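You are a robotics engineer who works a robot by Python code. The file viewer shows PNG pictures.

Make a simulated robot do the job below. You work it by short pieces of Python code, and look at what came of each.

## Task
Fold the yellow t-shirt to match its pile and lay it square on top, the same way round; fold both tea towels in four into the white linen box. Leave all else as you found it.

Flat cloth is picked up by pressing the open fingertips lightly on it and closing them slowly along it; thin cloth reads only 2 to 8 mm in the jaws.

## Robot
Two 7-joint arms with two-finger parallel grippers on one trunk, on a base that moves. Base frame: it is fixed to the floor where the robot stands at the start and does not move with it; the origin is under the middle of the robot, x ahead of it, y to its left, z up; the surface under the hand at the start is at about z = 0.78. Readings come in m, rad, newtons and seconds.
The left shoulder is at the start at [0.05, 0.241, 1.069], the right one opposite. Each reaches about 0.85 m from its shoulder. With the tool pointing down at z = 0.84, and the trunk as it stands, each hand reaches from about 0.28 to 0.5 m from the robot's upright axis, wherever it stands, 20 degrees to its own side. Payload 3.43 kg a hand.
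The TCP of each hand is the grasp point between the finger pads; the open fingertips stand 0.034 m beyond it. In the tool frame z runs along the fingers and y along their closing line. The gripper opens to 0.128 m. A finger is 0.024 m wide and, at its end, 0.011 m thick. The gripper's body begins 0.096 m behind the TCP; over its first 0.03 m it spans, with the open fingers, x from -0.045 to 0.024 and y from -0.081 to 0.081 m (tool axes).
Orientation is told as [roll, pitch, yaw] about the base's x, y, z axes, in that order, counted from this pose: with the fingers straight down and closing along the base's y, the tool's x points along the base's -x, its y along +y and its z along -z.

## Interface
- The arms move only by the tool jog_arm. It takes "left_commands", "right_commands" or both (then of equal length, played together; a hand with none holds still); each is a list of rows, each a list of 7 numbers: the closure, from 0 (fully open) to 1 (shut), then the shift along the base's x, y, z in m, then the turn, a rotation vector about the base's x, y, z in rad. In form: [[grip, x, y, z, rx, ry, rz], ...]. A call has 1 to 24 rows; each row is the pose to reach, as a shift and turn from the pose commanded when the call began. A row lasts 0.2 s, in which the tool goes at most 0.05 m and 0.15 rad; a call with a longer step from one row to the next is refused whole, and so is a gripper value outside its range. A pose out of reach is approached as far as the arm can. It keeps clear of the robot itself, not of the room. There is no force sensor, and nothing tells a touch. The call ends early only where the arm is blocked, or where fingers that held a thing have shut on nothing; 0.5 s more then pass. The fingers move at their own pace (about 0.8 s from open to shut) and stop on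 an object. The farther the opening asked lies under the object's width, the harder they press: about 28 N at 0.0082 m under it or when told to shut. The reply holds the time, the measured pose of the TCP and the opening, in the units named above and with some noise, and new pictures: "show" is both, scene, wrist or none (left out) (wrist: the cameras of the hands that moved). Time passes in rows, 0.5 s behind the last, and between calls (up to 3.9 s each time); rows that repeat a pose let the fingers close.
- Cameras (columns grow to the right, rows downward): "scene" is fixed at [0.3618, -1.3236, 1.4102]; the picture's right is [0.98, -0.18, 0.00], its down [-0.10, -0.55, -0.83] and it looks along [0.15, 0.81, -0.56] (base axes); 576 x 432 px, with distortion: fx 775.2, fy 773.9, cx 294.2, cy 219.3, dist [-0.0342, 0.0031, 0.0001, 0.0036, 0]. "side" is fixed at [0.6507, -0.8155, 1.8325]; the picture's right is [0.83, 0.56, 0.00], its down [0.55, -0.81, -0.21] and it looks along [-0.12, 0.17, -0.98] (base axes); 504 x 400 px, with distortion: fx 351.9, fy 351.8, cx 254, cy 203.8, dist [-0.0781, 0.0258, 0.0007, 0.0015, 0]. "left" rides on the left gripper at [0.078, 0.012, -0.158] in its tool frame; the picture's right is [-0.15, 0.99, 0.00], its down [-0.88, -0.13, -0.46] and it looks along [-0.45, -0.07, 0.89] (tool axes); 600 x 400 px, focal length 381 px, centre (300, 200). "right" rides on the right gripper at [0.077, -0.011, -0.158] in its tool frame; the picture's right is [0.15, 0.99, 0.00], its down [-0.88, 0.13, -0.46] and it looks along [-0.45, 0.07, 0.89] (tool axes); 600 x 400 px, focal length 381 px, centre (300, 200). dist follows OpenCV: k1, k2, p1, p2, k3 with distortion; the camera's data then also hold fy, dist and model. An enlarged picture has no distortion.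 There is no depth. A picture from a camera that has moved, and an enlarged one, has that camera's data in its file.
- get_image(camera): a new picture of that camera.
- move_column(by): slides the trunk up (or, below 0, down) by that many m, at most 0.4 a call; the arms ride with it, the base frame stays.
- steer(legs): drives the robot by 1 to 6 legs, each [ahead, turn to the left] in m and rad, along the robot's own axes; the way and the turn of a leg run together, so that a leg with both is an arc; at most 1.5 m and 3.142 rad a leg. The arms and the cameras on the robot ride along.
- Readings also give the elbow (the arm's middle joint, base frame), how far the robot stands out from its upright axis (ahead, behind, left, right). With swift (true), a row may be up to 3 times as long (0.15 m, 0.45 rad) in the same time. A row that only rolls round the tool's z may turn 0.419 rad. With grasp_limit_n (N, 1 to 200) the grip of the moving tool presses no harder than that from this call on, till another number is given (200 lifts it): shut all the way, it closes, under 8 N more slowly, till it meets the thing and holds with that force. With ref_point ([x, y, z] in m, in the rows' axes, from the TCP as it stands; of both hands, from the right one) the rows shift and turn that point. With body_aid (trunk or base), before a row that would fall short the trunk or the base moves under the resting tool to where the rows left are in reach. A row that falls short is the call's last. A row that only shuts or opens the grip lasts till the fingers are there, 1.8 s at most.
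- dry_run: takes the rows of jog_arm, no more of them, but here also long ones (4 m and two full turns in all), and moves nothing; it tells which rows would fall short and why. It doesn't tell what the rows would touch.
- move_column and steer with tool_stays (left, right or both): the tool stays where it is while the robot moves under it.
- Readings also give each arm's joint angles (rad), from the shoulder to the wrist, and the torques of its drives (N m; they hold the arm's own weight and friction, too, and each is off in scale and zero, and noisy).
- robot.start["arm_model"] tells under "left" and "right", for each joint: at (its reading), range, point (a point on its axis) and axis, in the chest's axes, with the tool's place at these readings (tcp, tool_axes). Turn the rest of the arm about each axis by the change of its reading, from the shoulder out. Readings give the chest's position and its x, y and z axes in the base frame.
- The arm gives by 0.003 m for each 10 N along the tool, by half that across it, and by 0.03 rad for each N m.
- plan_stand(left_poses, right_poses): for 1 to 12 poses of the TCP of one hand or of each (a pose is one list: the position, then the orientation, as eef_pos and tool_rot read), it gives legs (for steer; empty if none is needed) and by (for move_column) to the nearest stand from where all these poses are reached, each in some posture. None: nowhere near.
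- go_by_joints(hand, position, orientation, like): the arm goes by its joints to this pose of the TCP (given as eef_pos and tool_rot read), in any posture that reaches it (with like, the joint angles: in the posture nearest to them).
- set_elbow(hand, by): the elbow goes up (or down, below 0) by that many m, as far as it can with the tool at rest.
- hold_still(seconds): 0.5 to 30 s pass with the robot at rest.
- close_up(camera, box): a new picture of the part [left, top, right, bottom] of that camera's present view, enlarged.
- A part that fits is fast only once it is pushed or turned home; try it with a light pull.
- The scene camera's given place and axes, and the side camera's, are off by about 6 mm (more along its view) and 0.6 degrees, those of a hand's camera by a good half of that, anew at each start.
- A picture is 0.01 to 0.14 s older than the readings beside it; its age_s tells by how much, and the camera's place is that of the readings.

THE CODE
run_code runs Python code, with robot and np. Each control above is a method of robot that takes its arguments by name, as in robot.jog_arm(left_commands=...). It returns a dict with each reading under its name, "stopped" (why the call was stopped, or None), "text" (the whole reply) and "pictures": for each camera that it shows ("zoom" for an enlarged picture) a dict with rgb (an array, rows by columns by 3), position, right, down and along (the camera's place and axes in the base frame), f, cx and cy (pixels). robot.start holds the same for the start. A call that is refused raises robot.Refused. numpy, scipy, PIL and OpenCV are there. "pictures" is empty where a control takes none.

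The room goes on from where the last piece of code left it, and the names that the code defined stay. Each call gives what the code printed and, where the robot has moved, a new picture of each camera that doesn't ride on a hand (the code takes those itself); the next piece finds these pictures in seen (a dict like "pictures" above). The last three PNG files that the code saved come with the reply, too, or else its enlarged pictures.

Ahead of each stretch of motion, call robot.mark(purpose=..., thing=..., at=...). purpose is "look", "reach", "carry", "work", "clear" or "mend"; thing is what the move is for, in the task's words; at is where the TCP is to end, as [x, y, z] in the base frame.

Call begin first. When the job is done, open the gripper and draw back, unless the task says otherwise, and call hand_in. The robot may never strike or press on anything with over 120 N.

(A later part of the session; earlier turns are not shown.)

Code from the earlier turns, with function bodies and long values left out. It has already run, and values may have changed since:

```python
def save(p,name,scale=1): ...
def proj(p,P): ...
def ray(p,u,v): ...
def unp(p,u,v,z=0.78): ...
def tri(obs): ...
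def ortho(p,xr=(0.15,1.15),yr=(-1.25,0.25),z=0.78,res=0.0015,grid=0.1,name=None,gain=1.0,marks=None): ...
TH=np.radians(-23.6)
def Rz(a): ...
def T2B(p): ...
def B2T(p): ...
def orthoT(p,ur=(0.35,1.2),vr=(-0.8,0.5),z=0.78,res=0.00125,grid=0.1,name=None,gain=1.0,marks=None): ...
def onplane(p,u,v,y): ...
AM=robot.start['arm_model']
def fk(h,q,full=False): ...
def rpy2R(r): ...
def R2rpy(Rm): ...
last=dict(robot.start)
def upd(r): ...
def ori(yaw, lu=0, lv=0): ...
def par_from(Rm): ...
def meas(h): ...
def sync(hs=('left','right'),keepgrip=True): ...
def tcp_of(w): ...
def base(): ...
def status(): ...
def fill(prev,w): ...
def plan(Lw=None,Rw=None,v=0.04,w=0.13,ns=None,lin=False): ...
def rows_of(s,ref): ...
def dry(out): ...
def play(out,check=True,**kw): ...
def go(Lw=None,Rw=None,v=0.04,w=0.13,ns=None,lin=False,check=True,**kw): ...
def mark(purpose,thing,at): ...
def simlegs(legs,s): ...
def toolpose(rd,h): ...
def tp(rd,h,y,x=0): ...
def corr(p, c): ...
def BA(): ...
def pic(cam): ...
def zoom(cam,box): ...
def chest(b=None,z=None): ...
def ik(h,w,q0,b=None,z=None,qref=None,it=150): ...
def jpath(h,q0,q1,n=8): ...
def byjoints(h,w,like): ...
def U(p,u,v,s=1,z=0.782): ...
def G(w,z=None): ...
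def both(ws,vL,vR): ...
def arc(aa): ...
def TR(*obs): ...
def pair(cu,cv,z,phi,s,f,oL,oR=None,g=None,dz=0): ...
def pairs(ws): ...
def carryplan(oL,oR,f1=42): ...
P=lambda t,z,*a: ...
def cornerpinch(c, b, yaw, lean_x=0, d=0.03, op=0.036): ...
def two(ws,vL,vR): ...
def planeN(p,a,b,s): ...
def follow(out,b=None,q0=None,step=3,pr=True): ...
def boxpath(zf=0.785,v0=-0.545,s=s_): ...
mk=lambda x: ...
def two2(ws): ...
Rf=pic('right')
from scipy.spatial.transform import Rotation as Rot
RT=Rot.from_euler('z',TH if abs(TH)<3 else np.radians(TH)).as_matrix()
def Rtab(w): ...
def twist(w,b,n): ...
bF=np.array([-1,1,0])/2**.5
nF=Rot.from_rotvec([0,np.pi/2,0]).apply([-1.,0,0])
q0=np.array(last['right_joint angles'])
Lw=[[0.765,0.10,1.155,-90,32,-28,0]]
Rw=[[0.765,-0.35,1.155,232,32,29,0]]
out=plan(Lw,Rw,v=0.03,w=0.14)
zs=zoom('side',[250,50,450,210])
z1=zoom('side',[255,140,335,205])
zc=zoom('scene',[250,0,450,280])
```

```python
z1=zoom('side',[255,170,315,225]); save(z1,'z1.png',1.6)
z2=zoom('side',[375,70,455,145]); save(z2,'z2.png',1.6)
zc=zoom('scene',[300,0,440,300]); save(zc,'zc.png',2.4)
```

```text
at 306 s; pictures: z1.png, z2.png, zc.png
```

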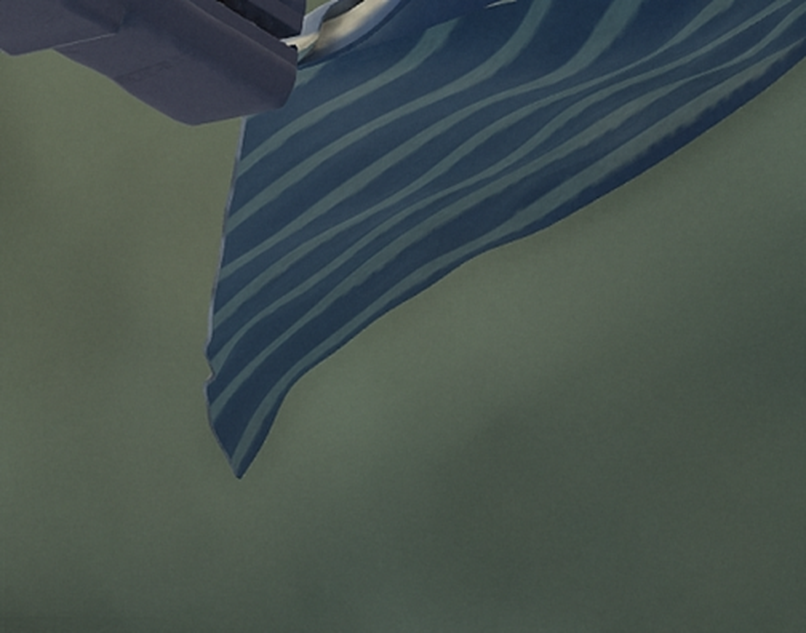

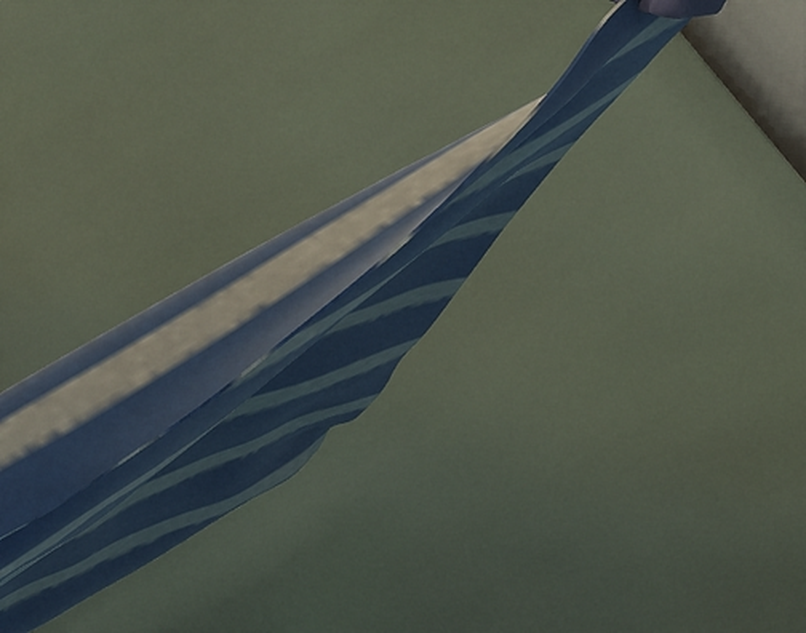

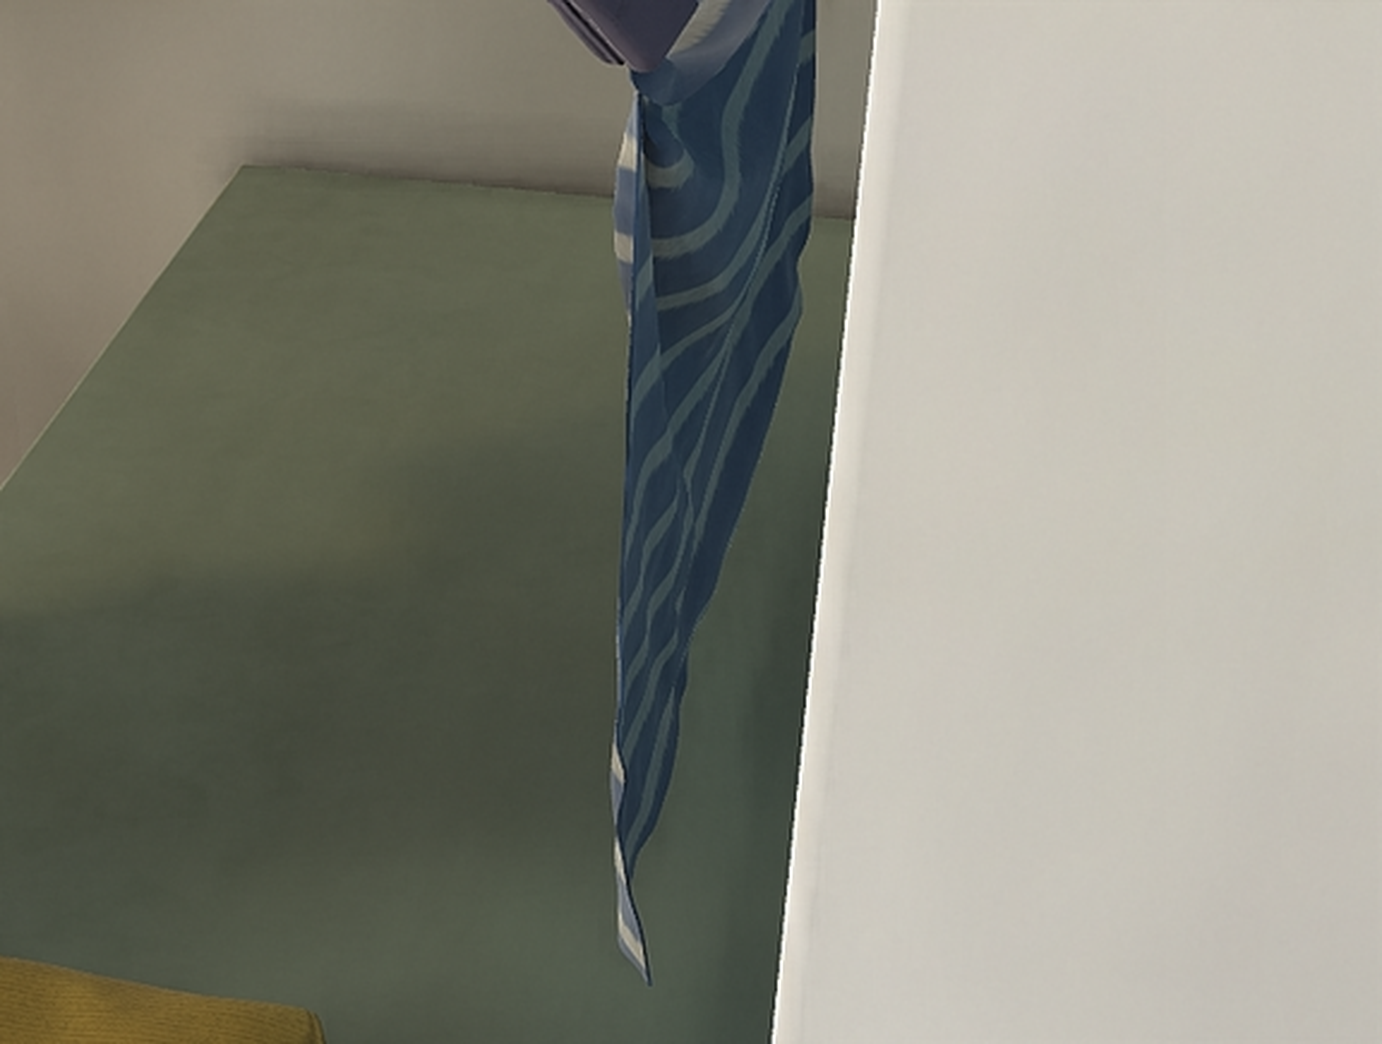

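```python
print('B',TR((z1,239,478,1.6),(zc,649,985,2.4)))
print('A?',TR((z2,300,472,1.6),(zc,802,305,2.4)))
print('mid bottom',U(z2,0,633,1.6,0.815),U(z1,806,55,1.6,0.815))
Lf=zoom('left',[60,0,330,290]); save(Lf,'Lf.png',1.8)
Rf=pic('right'); save(Rf,'Rf.png',1.6)
```

```text
B (array([ 0.782 , -0.3466,  0.8207]), np.float64(0.9))
A? (array([0.7785, 0.1265, 0.8596]), np.float64(0.1))
mid bottom [0.7642 0.0186 0.815 ] [ 0.7657 -0.1603  0.815 ]
at 306 s; pictures: Lf.png, Rf.png
```

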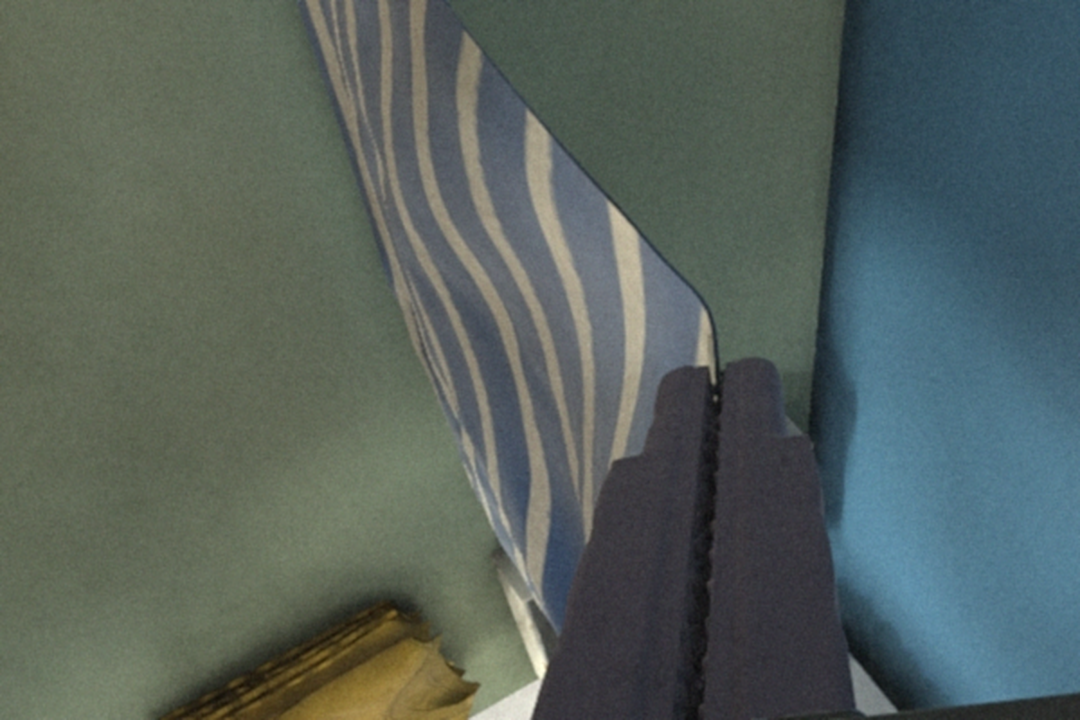

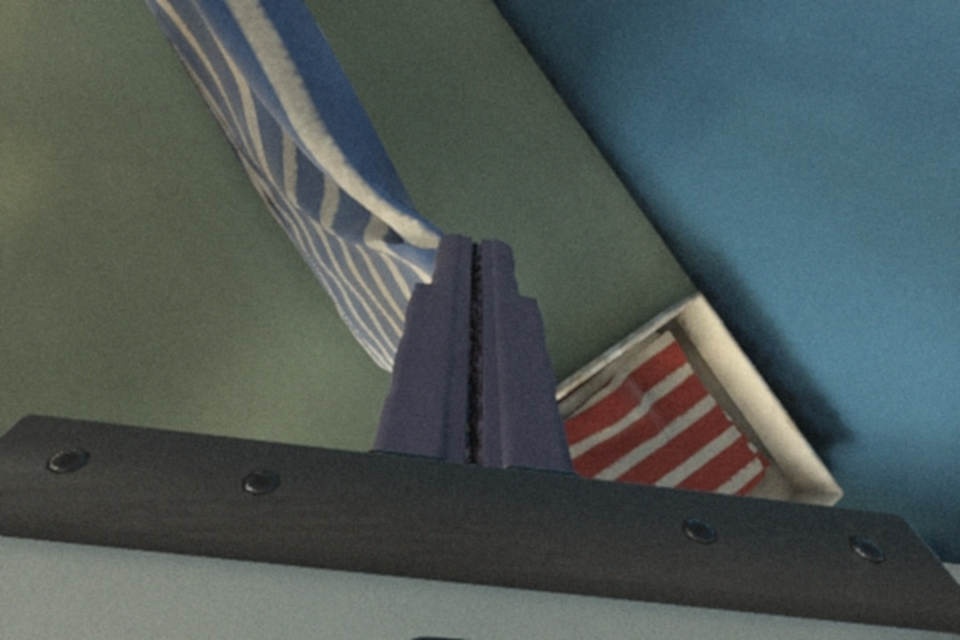

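```python
ws=[(0.745,1.134,31,28,232),(0.712,1.112,28,27,235),(0.672,1.078,24,25,240),(0.61,1.01,17,22,246),(0.548,0.94,9,17,250),(0.51,0.897,4,12,252)]
Lw=[[u,0.106,z,-90,lu,-max(li,20),0] for u,z,lu,li,y in ws]
Rw=[[u,-0.35,z,y,lu,li,0] for u,z,lu,li,y in ws]
out=plan(Lw,Rw,v=0.028)
r=follow(out,step=3); print(dry(out))
zs=zoom('side',[130,130,330,290]); o=orthoT(zs,ur=(0.4,0.9),vr=(-0.7,-0.25),z=0.845,res=0.0006,grid=0.05,name='o.png')
```

```text
left [  0.76   0.1    1.16 -90.    32.   -28.  ] [ 1.95  0.81 -1.16  0.97  1.86 -1.68 -1.39] 0.0 el [0.4  0.2  1.16] cam [0.68 0.28 1.26]
left [  0.73   0.11   1.12 -90.    29.74 -27.67] [ 1.89  0.95 -1.15  1.18  1.91 -1.67 -1.33] 0.0 el [0.37 0.22 1.14] cam [0.65 0.28 1.23]
left [  0.67   0.11   1.08 -90.    24.   -25.  ] [ 1.83  1.11 -1.16  1.43  1.95 -1.71 -1.24] 0.0 el [0.33 0.24 1.12] cam [0.6  0.28 1.2 ]
left [  0.63   0.11   1.03 -90.    18.79 -22.64] [ 1.77  1.25 -1.18  1.63  1.98 -1.7  -1.21] 0.0 el [0.29 0.25 1.1 ] cam [0.57 0.27 1.16]
left [  0.58   0.11   0.98 -90.    13.19 -20.7 ] [ 1.7   1.36 -1.22  1.8   1.99 -1.69 -1.19] 0.0 el [0.26 0.26 1.09] cam [0.54 0.27 1.12]
left [  0.53   0.11   0.92 -90.     6.6  -20.  ] [ 1.62  1.49 -1.28  1.93  2.   -1.66 -1.22] 0.0 el [0.22 0.26 1.08] cam [0.51 0.27 1.07]
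left [  0.51   0.11   0.9  -90.     4.   -20.  ] [ 1.58  1.53 -1.31  1.98  2.   -1.64 -1.23] 0.0 el [0.21 0.26 1.07] cam [0.5  0.27 1.05]
right [  0.76  -0.35   1.16 232.    32.    29.  ] [ 2.06  0.83 -1.25  1.73  1.72 -1.48 -2.87] 0.0 el [ 0.54 -0.7   1.18] cam [ 0.71 -0.38  1.37]
right [  0.73  -0.35   1.12 233.03  29.74  27.54] [ 2.05  0.88 -1.25  1.88  1.74 -1.49 -2.79] 0.0 el [ 0.53 -0.72  1.17] cam [ 0.68 -0.37  1.34]
right [  0.67  -0.35   1.08 240.    24.    25.  ] [ 2.03  0.93 -1.25  2.06  1.82 -1.52 -2.77] 0.0 el [ 0.53 -0.73  1.16] cam [ 0.63 -0.36  1.3 ]
right [  0.63  -0.35   1.03 244.75  18.79  22.83] [ 1.99  0.96 -1.26  2.22  1.86 -1.5  -2.73] 0.0 el [ 0.53 -0.73  1.15] cam [ 0.6  -0.35  1.25]
right [  0.58  -0.35   0.98 248.1   13.19  19.9 ] [ 1.94  0.95 -1.3   2.35  1.88 -1.48 -2.68] 0.0 el [ 0.53 -0.73  1.14] cam [ 0.57 -0.33  1.2 ]
right [  0.53  -0.35   0.92 251.     6.6   14.8 ] [ 1.88  0.88 -1.37  2.46  1.86 -1.46 -2.58] 0.0 el [ 0.55 -0.71  1.14] cam [ 0.54 -0.31  1.14]
right [  0.51  -0.35   0.9  252.     4.    12.  ] [ 1.85  0.82 -1.42  2.48  1.85 -1.45 -2.52] 0.004 el [ 0.56 -0.7   1.13] cam [ 0.53 -0.3   1.11]
every row is in reach
at 306 s; pictures: scene, side, o.png
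```

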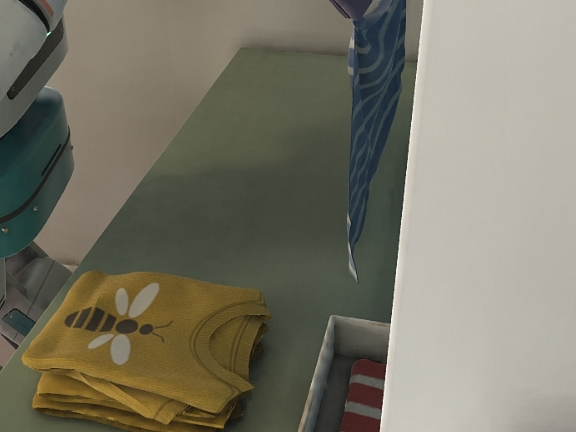

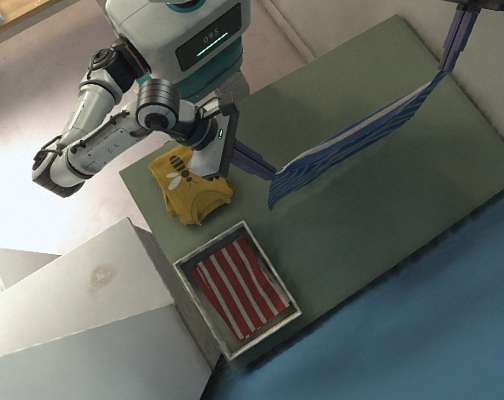

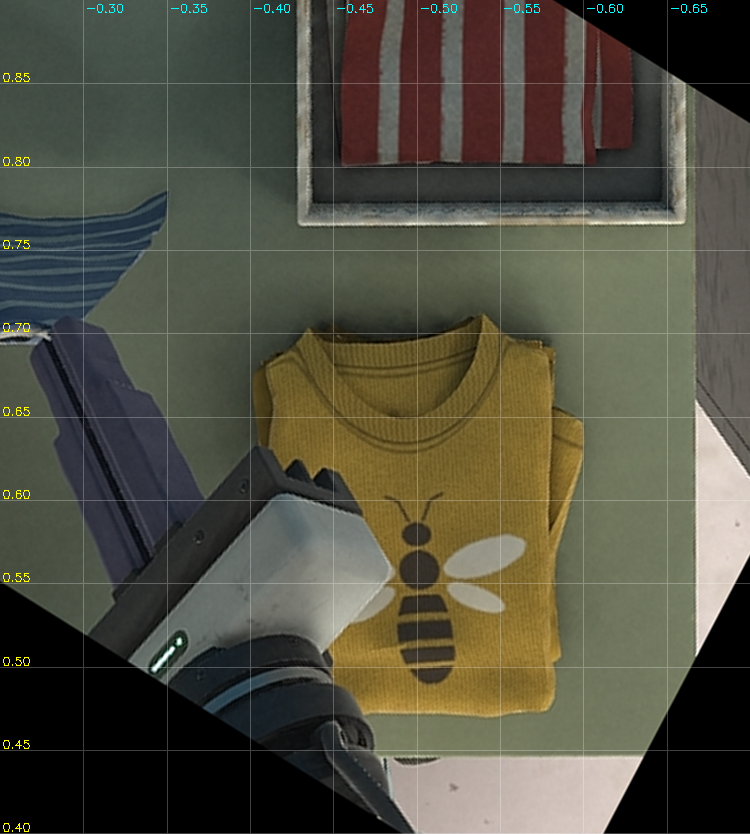

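```python
ws=[(0.745,1.134,31,28,232),(0.712,1.112,28,27,235),(0.672,1.078,24,25,240),(0.61,1.01,17,21,246),(0.548,0.94,9,15,250),(0.512,0.897,4,10,252)]
Lw=[[u,0.113,z,-90,lu,-max(li,20),0] for u,z,lu,li,y in ws]
Rw=[[u,-0.343,z,y,lu,li,0] for u,z,lu,li,y in ws]
out=plan(Lw,Rw,v=0.028)
mark('work','blue tea towel',[0.512,0.113,0.93])
play(out)
status()
zs=zoom('side',[220,40,420,210]); o=orthoT(zs,ur=(0.42,0.88),vr=(-0.45,0.22),z=0.782,res=0.0006,grid=0.05,name='o.png')
zc=zoom('scene',[150,50,430,290]); save(zc,'zc.png',1.8)
```

```text
t 309.5 base [ 0.219 -0.292  9.677] chest z 1.0687 stopped None
left tip [  0.5113   0.1136   0.8975 -90.3078   4.2333 -20.0394   0.0018] err [-0.0007  0.0006  0.0005] elbow [0.21 0.26 1.07] q [1.548, 1.538, -1.278, 1.955, 1.993, -1.651, -1.265]
right tip [   0.5119   -0.3428    0.8973 -108.1982    4.0994    9.9311    0.0018] err [-0.0001  0.0002  0.0003] elbow [ 0.57 -0.68  1.14] q [1.878, 0.75, -1.442, 2.454, 1.852, -1.468, -2.492]
at 310 s; pictures: scene, side, o.png, zc.png
```

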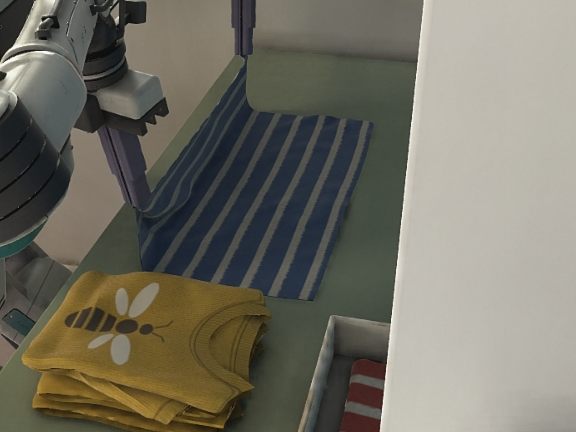

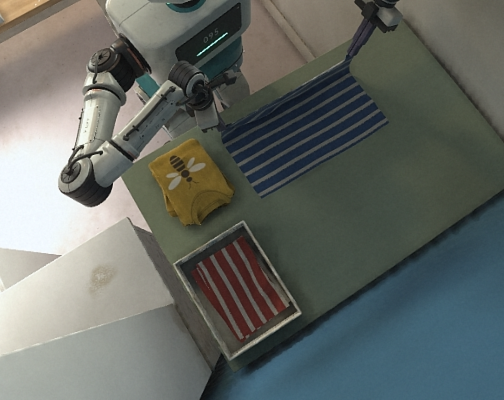

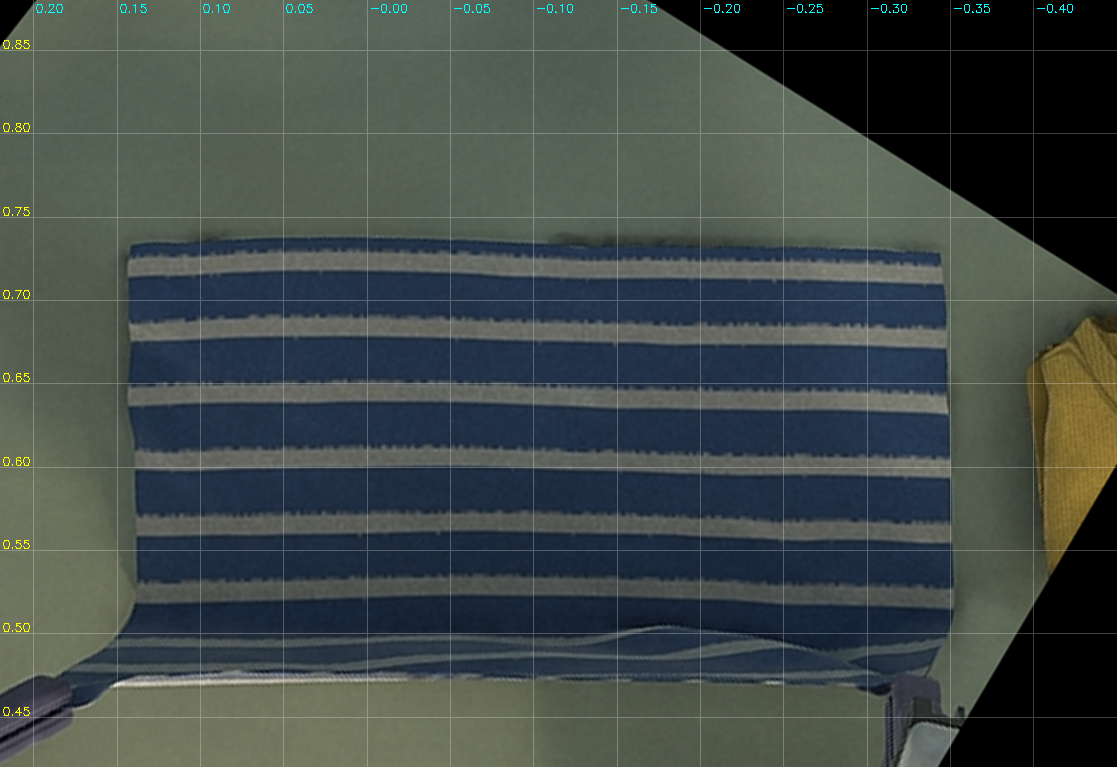

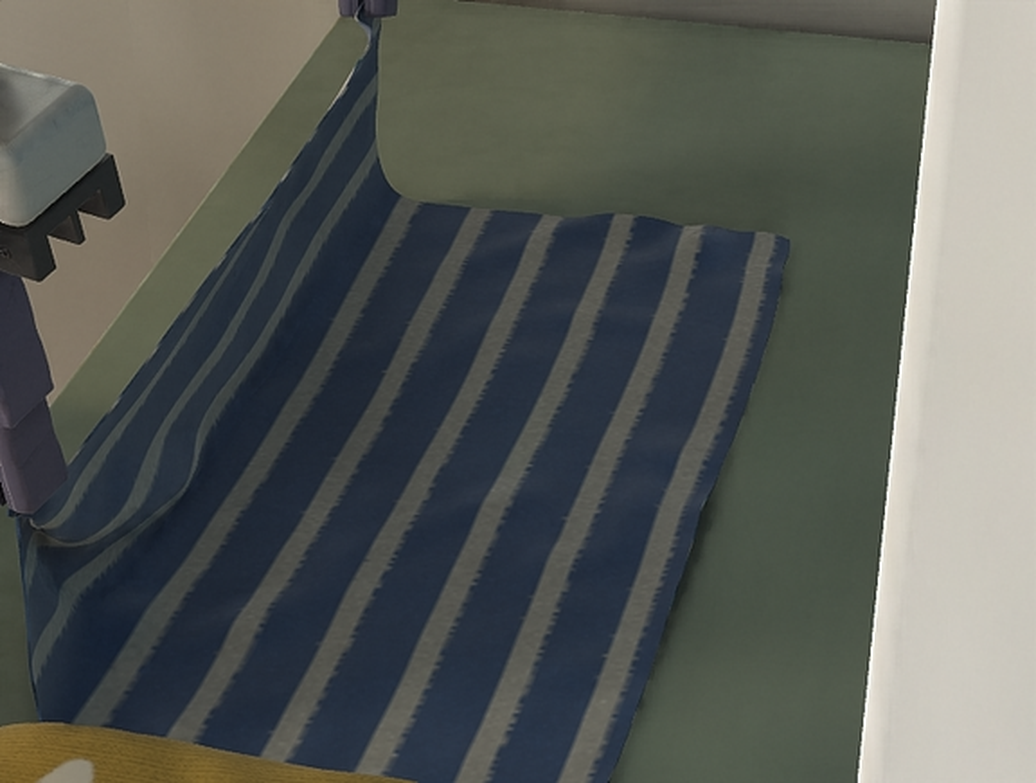

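```python
Lw=[[0.545,0.115,0.924,-90,6,-24,0],[0.60,0.118,0.924,-90,9,-29],[0.656,0.121,0.895,-90,11,-33],[0.702,0.124,0.848,-90,12,-36],[0.722,0.125,0.814,-90,12,-38],[0.720,0.125,0.797,-90,12,-38]]
Rw=[[0.543,-0.341,0.924,253,11,9,0],[0.597,-0.338,0.924,255,21,10],[0.652,-0.334,0.897,259,31,11],[0.697,-0.331,0.852,265,39,11],[0.717,-0.329,0.823,270,43,11],[0.713,-0.328,0.81,272,44,11]]
out=plan(Lw,Rw,v=[0.025,0.025,0.025,0.025,0.018,0.01])
r=follow(out,step=2); print(dry(out))
def bodypts(w):
    R=Rtab(w+[0]*(7-len(w))); tip=np.array(w[:3]); P=[]
    for x in (-0.045,0.024):
        for y in (-0.081,0.081):
            for z in (0.13,0.16,0.19):
                P.append(tip+R@np.array([x,y,-z]))
    return np.array(P)
for w in Rw[-2:]:
    P=bodypts(w); print(P[P[:,2]<0.89].round(3))
```

```text
left [  0.51   0.11   0.9  -90.     4.   -20.  ] [ 1.55  1.53 -1.28  1.95  1.99 -1.65 -1.26] 0.0 el [0.21 0.26 1.07] cam [0.5  0.27 1.05]
left [  0.55   0.12   0.92 -90.     6.   -24.  ] [ 1.57  1.45 -1.25  1.81  2.04 -1.68 -1.29] 0.0 el [0.23 0.26 1.08] cam [0.53 0.29 1.06]
left [  0.58   0.12   0.92 -90.     8.09 -27.45] [ 1.56  1.37 -1.26  1.68  2.05 -1.64 -1.35] 0.0 el [0.26 0.26 1.07] cam [0.56 0.3  1.05]
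left [  0.62   0.12   0.92 -90.     9.78 -30.44] [ 1.53  1.28 -1.27  1.54  2.06 -1.6  -1.42] 0.0 el [0.28 0.26 1.07] cam [0.59 0.31 1.04]
left [  0.66   0.12   0.9  -90.    11.   -33.  ] [ 1.48  1.19 -1.29  1.39  2.07 -1.54 -1.51] 0.0 el [0.31 0.25 1.06] cam [0.63 0.31 1.  ]
left [  0.69   0.12   0.86 -90.    11.84 -35.12] [ 1.42  1.09 -1.31  1.23  2.08 -1.49 -1.62] 0.0 el [0.34 0.24 1.05] cam [0.66 0.32 0.97]
left [  0.71   0.12   0.84 -90.    12.   -36.87] [ 1.38  1.01 -1.31  1.08  2.1  -1.47 -1.71] 0.0 el [0.36 0.23 1.04] cam [0.68 0.32 0.93]
left [  0.72   0.12   0.81 -90.    12.   -38.  ] [ 1.34  0.95 -1.32  0.98  2.12 -1.47 -1.78] 0.0 el [0.38 0.22 1.03] cam [0.69 0.33 0.91]
left [  0.72   0.12   0.8  -90.    12.   -38.  ] [ 1.31  0.95 -1.32  0.98  2.12 -1.44 -1.8 ] 0.0 el [0.38 0.22 1.02] cam [0.69 0.33 0.89]
right [  0.51  -0.34   0.9  252.     4.    10.  ] [ 1.88  0.75 -1.44  2.45  1.85 -1.47 -2.5 ] 0.0 el [ 0.57 -0.68  1.14] cam [ 0.53 -0.28  1.11]
right [  0.54  -0.34   0.92 253.    11.     9.  ] [ 1.95  0.72 -1.42  2.41  1.83 -1.53 -2.53] 0.0 el [ 0.57 -0.67  1.16] cam [ 0.53 -0.28  1.14]
right [  0.58  -0.34   0.92 254.21  17.69   9.59] [ 1.94  0.73 -1.46  2.41  1.68 -1.53 -2.56] 0.0 el [ 0.57 -0.67  1.16] cam [ 0.54 -0.28  1.13]
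right [  0.62  -0.34   0.92 256.08  24.42  10.41] [ 1.92  0.74 -1.51  2.41  1.5  -1.52 -2.61] 0.0 el [ 0.57 -0.68  1.15] cam [ 0.55 -0.28  1.12]
right [  0.65  -0.33   0.9  259.    31.    11.  ] [ 1.86  0.75 -1.62  2.42  1.25 -1.48 -2.64] 0.0 el [ 0.57 -0.68  1.14] cam [ 0.56 -0.27  1.09]
right [  0.68  -0.33   0.87 262.99  36.79  11.  ] [ 1.78  0.73 -1.74  2.41  0.98 -1.45 -2.67] 0.0 el [ 0.58 -0.67  1.12] cam [ 0.57 -0.27  1.05]
right [  0.71  -0.33   0.84 266.83  40.67  11.  ] [ 1.72  0.71 -1.83  2.38  0.78 -1.42 -2.7 ] 0.0 el [ 0.59 -0.67  1.1 ] cam [ 0.58 -0.27  1.01]
right [  0.72  -0.33   0.82 270.    43.    11.  ] [ 1.68  0.69 -1.9   2.35  0.66 -1.41 -2.71] 0.0 el [ 0.59 -0.66  1.09] cam [ 0.58 -0.27  0.98]
right [  0.71  -0.33   0.81 272.    44.    11.  ] [ 1.65  0.67 -1.94  2.36  0.59 -1.42 -2.7 ] 0.0 el [ 0.59 -0.66  1.08] cam [ 0.57 -0.26  0.96]
every row is in reach
[[ 0.573 -0.39   0.853]
 [ 0.552 -0.395  0.875]
 [ 0.568 -0.322  0.865]
 [ 0.548 -0.328  0.887]]
[[ 0.569 -0.392  0.838]
 [ 0.549 -0.397  0.859]
 [ 0.528 -0.402  0.88 ]
 [ 0.563 -0.324  0.849]
 [ 0.542 -0.329  0.87 ]]
at 310 s; pictures: scene, side
```

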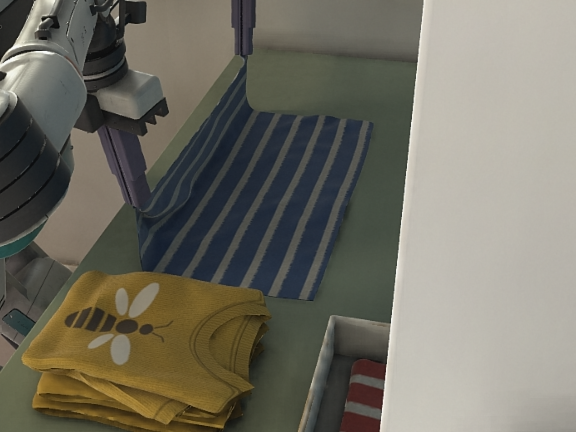

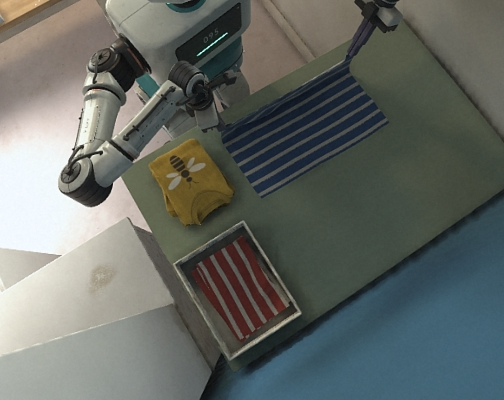

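```python
Rw=[[0.543,-0.341,0.924,256,11,9,0],[0.597,-0.338,0.924,261,21,9],[0.652,-0.334,0.897,266,31,9],[0.697,-0.331,0.852,273,39,9],[0.717,-0.329,0.823,278,43,9],[0.713,-0.328,0.811,280,44,9]]
out=plan(Lw,Rw,v=[0.025,0.025,0.025,0.025,0.018,0.01])
mark('work','blue tea towel',[0.72,0.125,0.82])
play(out)
status()
zs=zoom('side',[220,60,420,220]); o=orthoT(zs,ur=(0.48,0.82),vr=(-0.45,0.22),z=0.785,res=0.0006,grid=0.05,name='o.png')
zc=zoom('scene',[170,80,410,320]); save(zc,'zc.png',2.2)
Rf=zoom('right',[150,50,450,250]); save(Rf,'Rf.png',1.6)
```

```text
t 314.0 base [ 0.219 -0.292  9.677] chest z 1.0679 stopped None
left tip [  0.7199   0.1255   0.7973 -90.2039  12.0432 -38.0901   0.0018] err [-0.0001  0.0005  0.0003] elbow [0.38 0.22 1.03] q [1.339, 0.96, -1.374, 0.979, 2.154, -1.426, -1.813]
right tip [  0.7129  -0.3277   0.8113 -80.2491  44.0146   9.0484   0.0018] err [-0.0001  0.0003  0.0003] elbow [ 0.6  -0.65  1.09] q [1.669, 0.635, -1.934, 2.346, 0.627, -1.459, -2.836]
at 314 s; pictures: scene, side, o.png, zc.png, Rf.png
```

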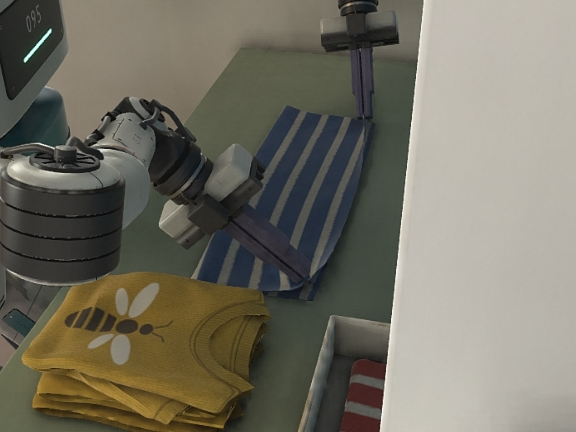

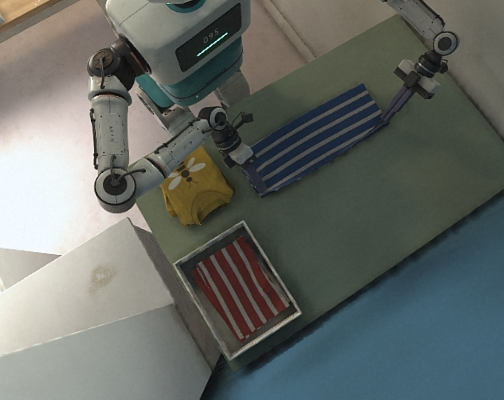

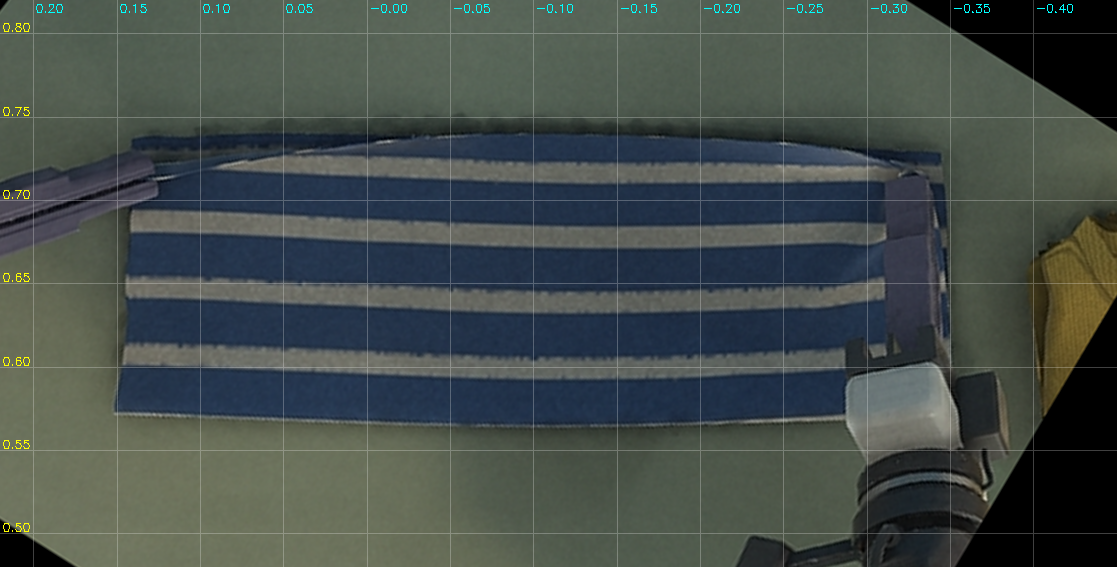

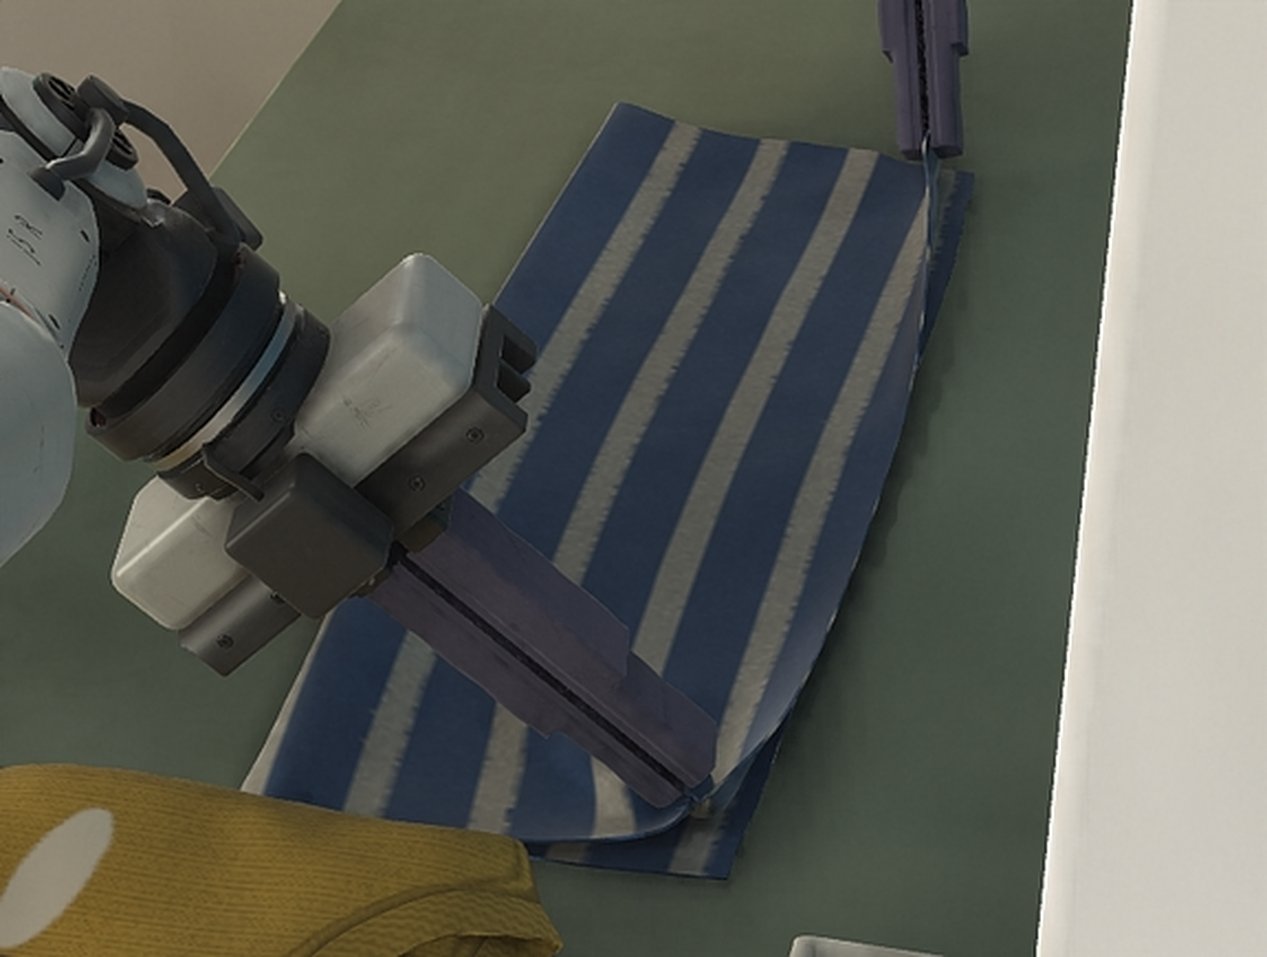

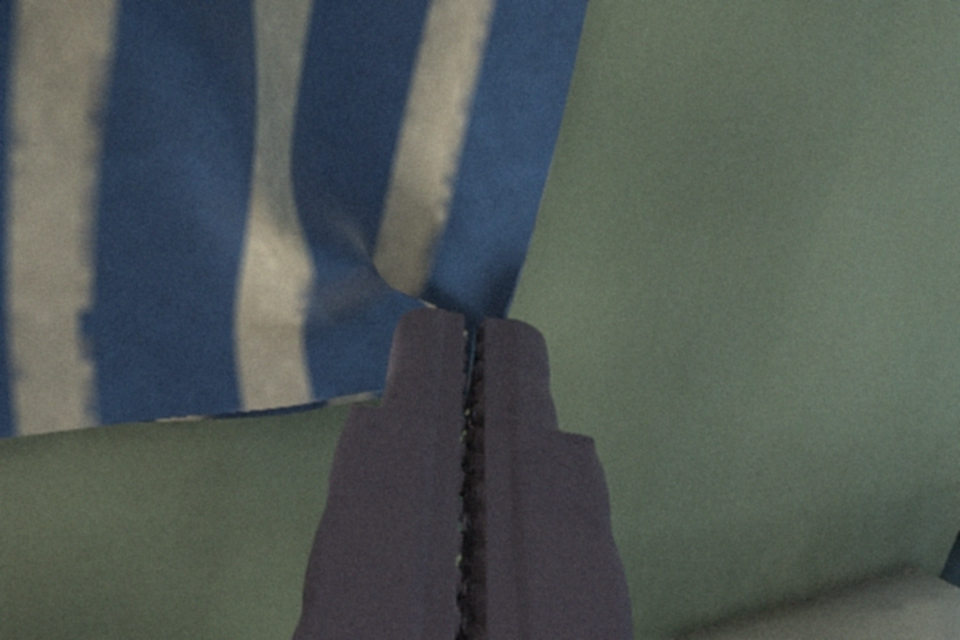

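```python
Lw=[[0.720,0.126,0.797,-90,12,-38,0.02],[0.725,0.142,0.801,-90,12,-38,0.02],[0.725,0.152,0.835,-85,12,-33,0.026],[0.68,0.10,0.885,-55,14,-18,0.04]]
Rw=[[0.714,-0.328,0.812,280,44,9,0.02],[0.703,-0.329,0.828,280,44,9,0.02],[0.685,-0.322,0.862,272,38,8,0.026],[0.69,-0.26,0.895,235,22,5,0.04]]
out=plan(Lw,Rw,v=[0.004,0.008,0.02,0.035],ns=[3,2,2,None])
r=follow(out,step=3)
mark('clear','blue tea towel',[0.68,0.10,0.915])
play(out)
status()
zs=zoom('side',[220,60,420,220]); o=orthoT(zs,ur=(0.48,0.82),vr=(-0.45,0.22),z=0.785,res=0.0006,grid=0.05,name='o.png')
zc=zoom('scene',[170,80,410,320]); save(zc,'zc.png',2.2)
Lf=pic('left'); save(Lf,'Lf.png',1.6)
```

```text
left [  0.72   0.12   0.8  -90.    12.   -38.  ] [ 1.34  0.96 -1.37  0.98  2.15 -1.42 -1.81] 0.0 el [0.38 0.22 1.03] cam [0.69 0.33 0.89]
left [  0.72   0.13   0.8  -90.    12.   -38.  ] [ 1.34  0.96 -1.37  0.98  2.15 -1.43 -1.81] 0.0 el [0.38 0.22 1.03] cam [0.69 0.33 0.89]
left [  0.72   0.14   0.8  -90.    12.   -38.  ] [ 1.36  0.92 -1.37  0.86  2.15 -1.48 -1.86] 0.0 el [0.39 0.22 1.03] cam [0.69 0.34 0.89]
left [  0.72   0.15   0.84 -85.    12.   -33.  ] [ 1.46  0.95 -1.4   0.94  2.08 -1.5  -1.69] 0.0 el [0.38 0.22 1.05] cam [0.68 0.34 0.94]
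left [  0.72   0.14   0.86 -75.47  12.43 -27.11] [ 1.55  1.03 -1.44  1.16  2.   -1.47 -1.36] 0.0 el [0.36 0.23 1.07] cam [0.65 0.32 0.98]
left [  0.69   0.11   0.88 -60.88  13.53 -20.42] [ 1.63  1.12 -1.47  1.48  1.89 -1.42 -0.87] 0.0 el [0.33 0.24 1.08] cam [0.6  0.26 1.02]
left [  0.68   0.1    0.88 -55.    14.   -18.  ] [ 1.66  1.15 -1.49  1.6   1.85 -1.41 -0.67] 0.0 el [0.33 0.25 1.08] cam [0.58 0.24 1.03]
right [  0.71  -0.33   0.81 280.    44.     9.  ] [ 1.67  0.64 -1.94  2.35  0.63 -1.46 -2.84] 0.0 el [ 0.6  -0.65  1.09] cam [ 0.56 -0.26  0.95]
right [  0.71  -0.33   0.81 280.    44.     9.  ] [ 1.67  0.64 -1.93  2.34  0.63 -1.46 -2.84] 0.0 el [ 0.6  -0.65  1.09] cam [ 0.56 -0.26  0.95]
right [  0.7   -0.33   0.83 280.    44.     9.  ] [ 1.7   0.64 -1.9   2.39  0.68 -1.5  -2.83] 0.0 el [ 0.6  -0.65  1.1 ] cam [ 0.55 -0.26  0.97]
right [  0.68  -0.32   0.86 272.    38.     8.  ] [ 1.77  0.63 -1.74  2.37  0.97 -1.53 -2.78] 0.0 el [ 0.59 -0.64  1.12] cam [ 0.56 -0.25  1.03]
right [  0.69  -0.3    0.88 259.34  31.46   6.82] [ 1.78  0.58 -1.62  2.24  1.19 -1.54 -2.68] 0.0 el [ 0.6  -0.63  1.12] cam [ 0.59 -0.23  1.07]
right [  0.69  -0.27   0.89 241.86  24.45   5.48] [ 1.77  0.47 -1.54  2.04  1.35 -1.58 -2.48] 0.0 el [ 0.61 -0.6   1.13] cam [ 0.65 -0.2   1.1 ]
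right [  0.69  -0.26   0.9  235.    22.     5.  ] [ 1.76  0.42 -1.52  1.95  1.39 -1.59 -2.4 ] 0.0 el [ 0.61 -0.58  1.12] cam [ 0.67 -0.2   1.11]
t 318.9 base [ 0.219 -0.292  9.677] chest z 1.0703 stopped None
left tip [  0.6798   0.1008   0.8856 -54.9633  13.8709 -17.9866   0.0407] err [-0.0002  0.0008  0.0006] elbow [0.33 0.25 1.08] q [1.632, 1.145, -1.45, 1.595, 1.834, -1.424, -0.674]
right tip [   0.6895   -0.2601    0.8951 -125.0981   22.1815    4.8326    0.0407] err [-0.0005 -0.0001  0.0001] elbow [ 0.61 -0.58  1.12] q [1.756, 0.419, -1.522, 1.958, 1.381, -1.593, -2.393]
at 319 s; pictures: scene, side, o.png, zc.png, Lf.png
```

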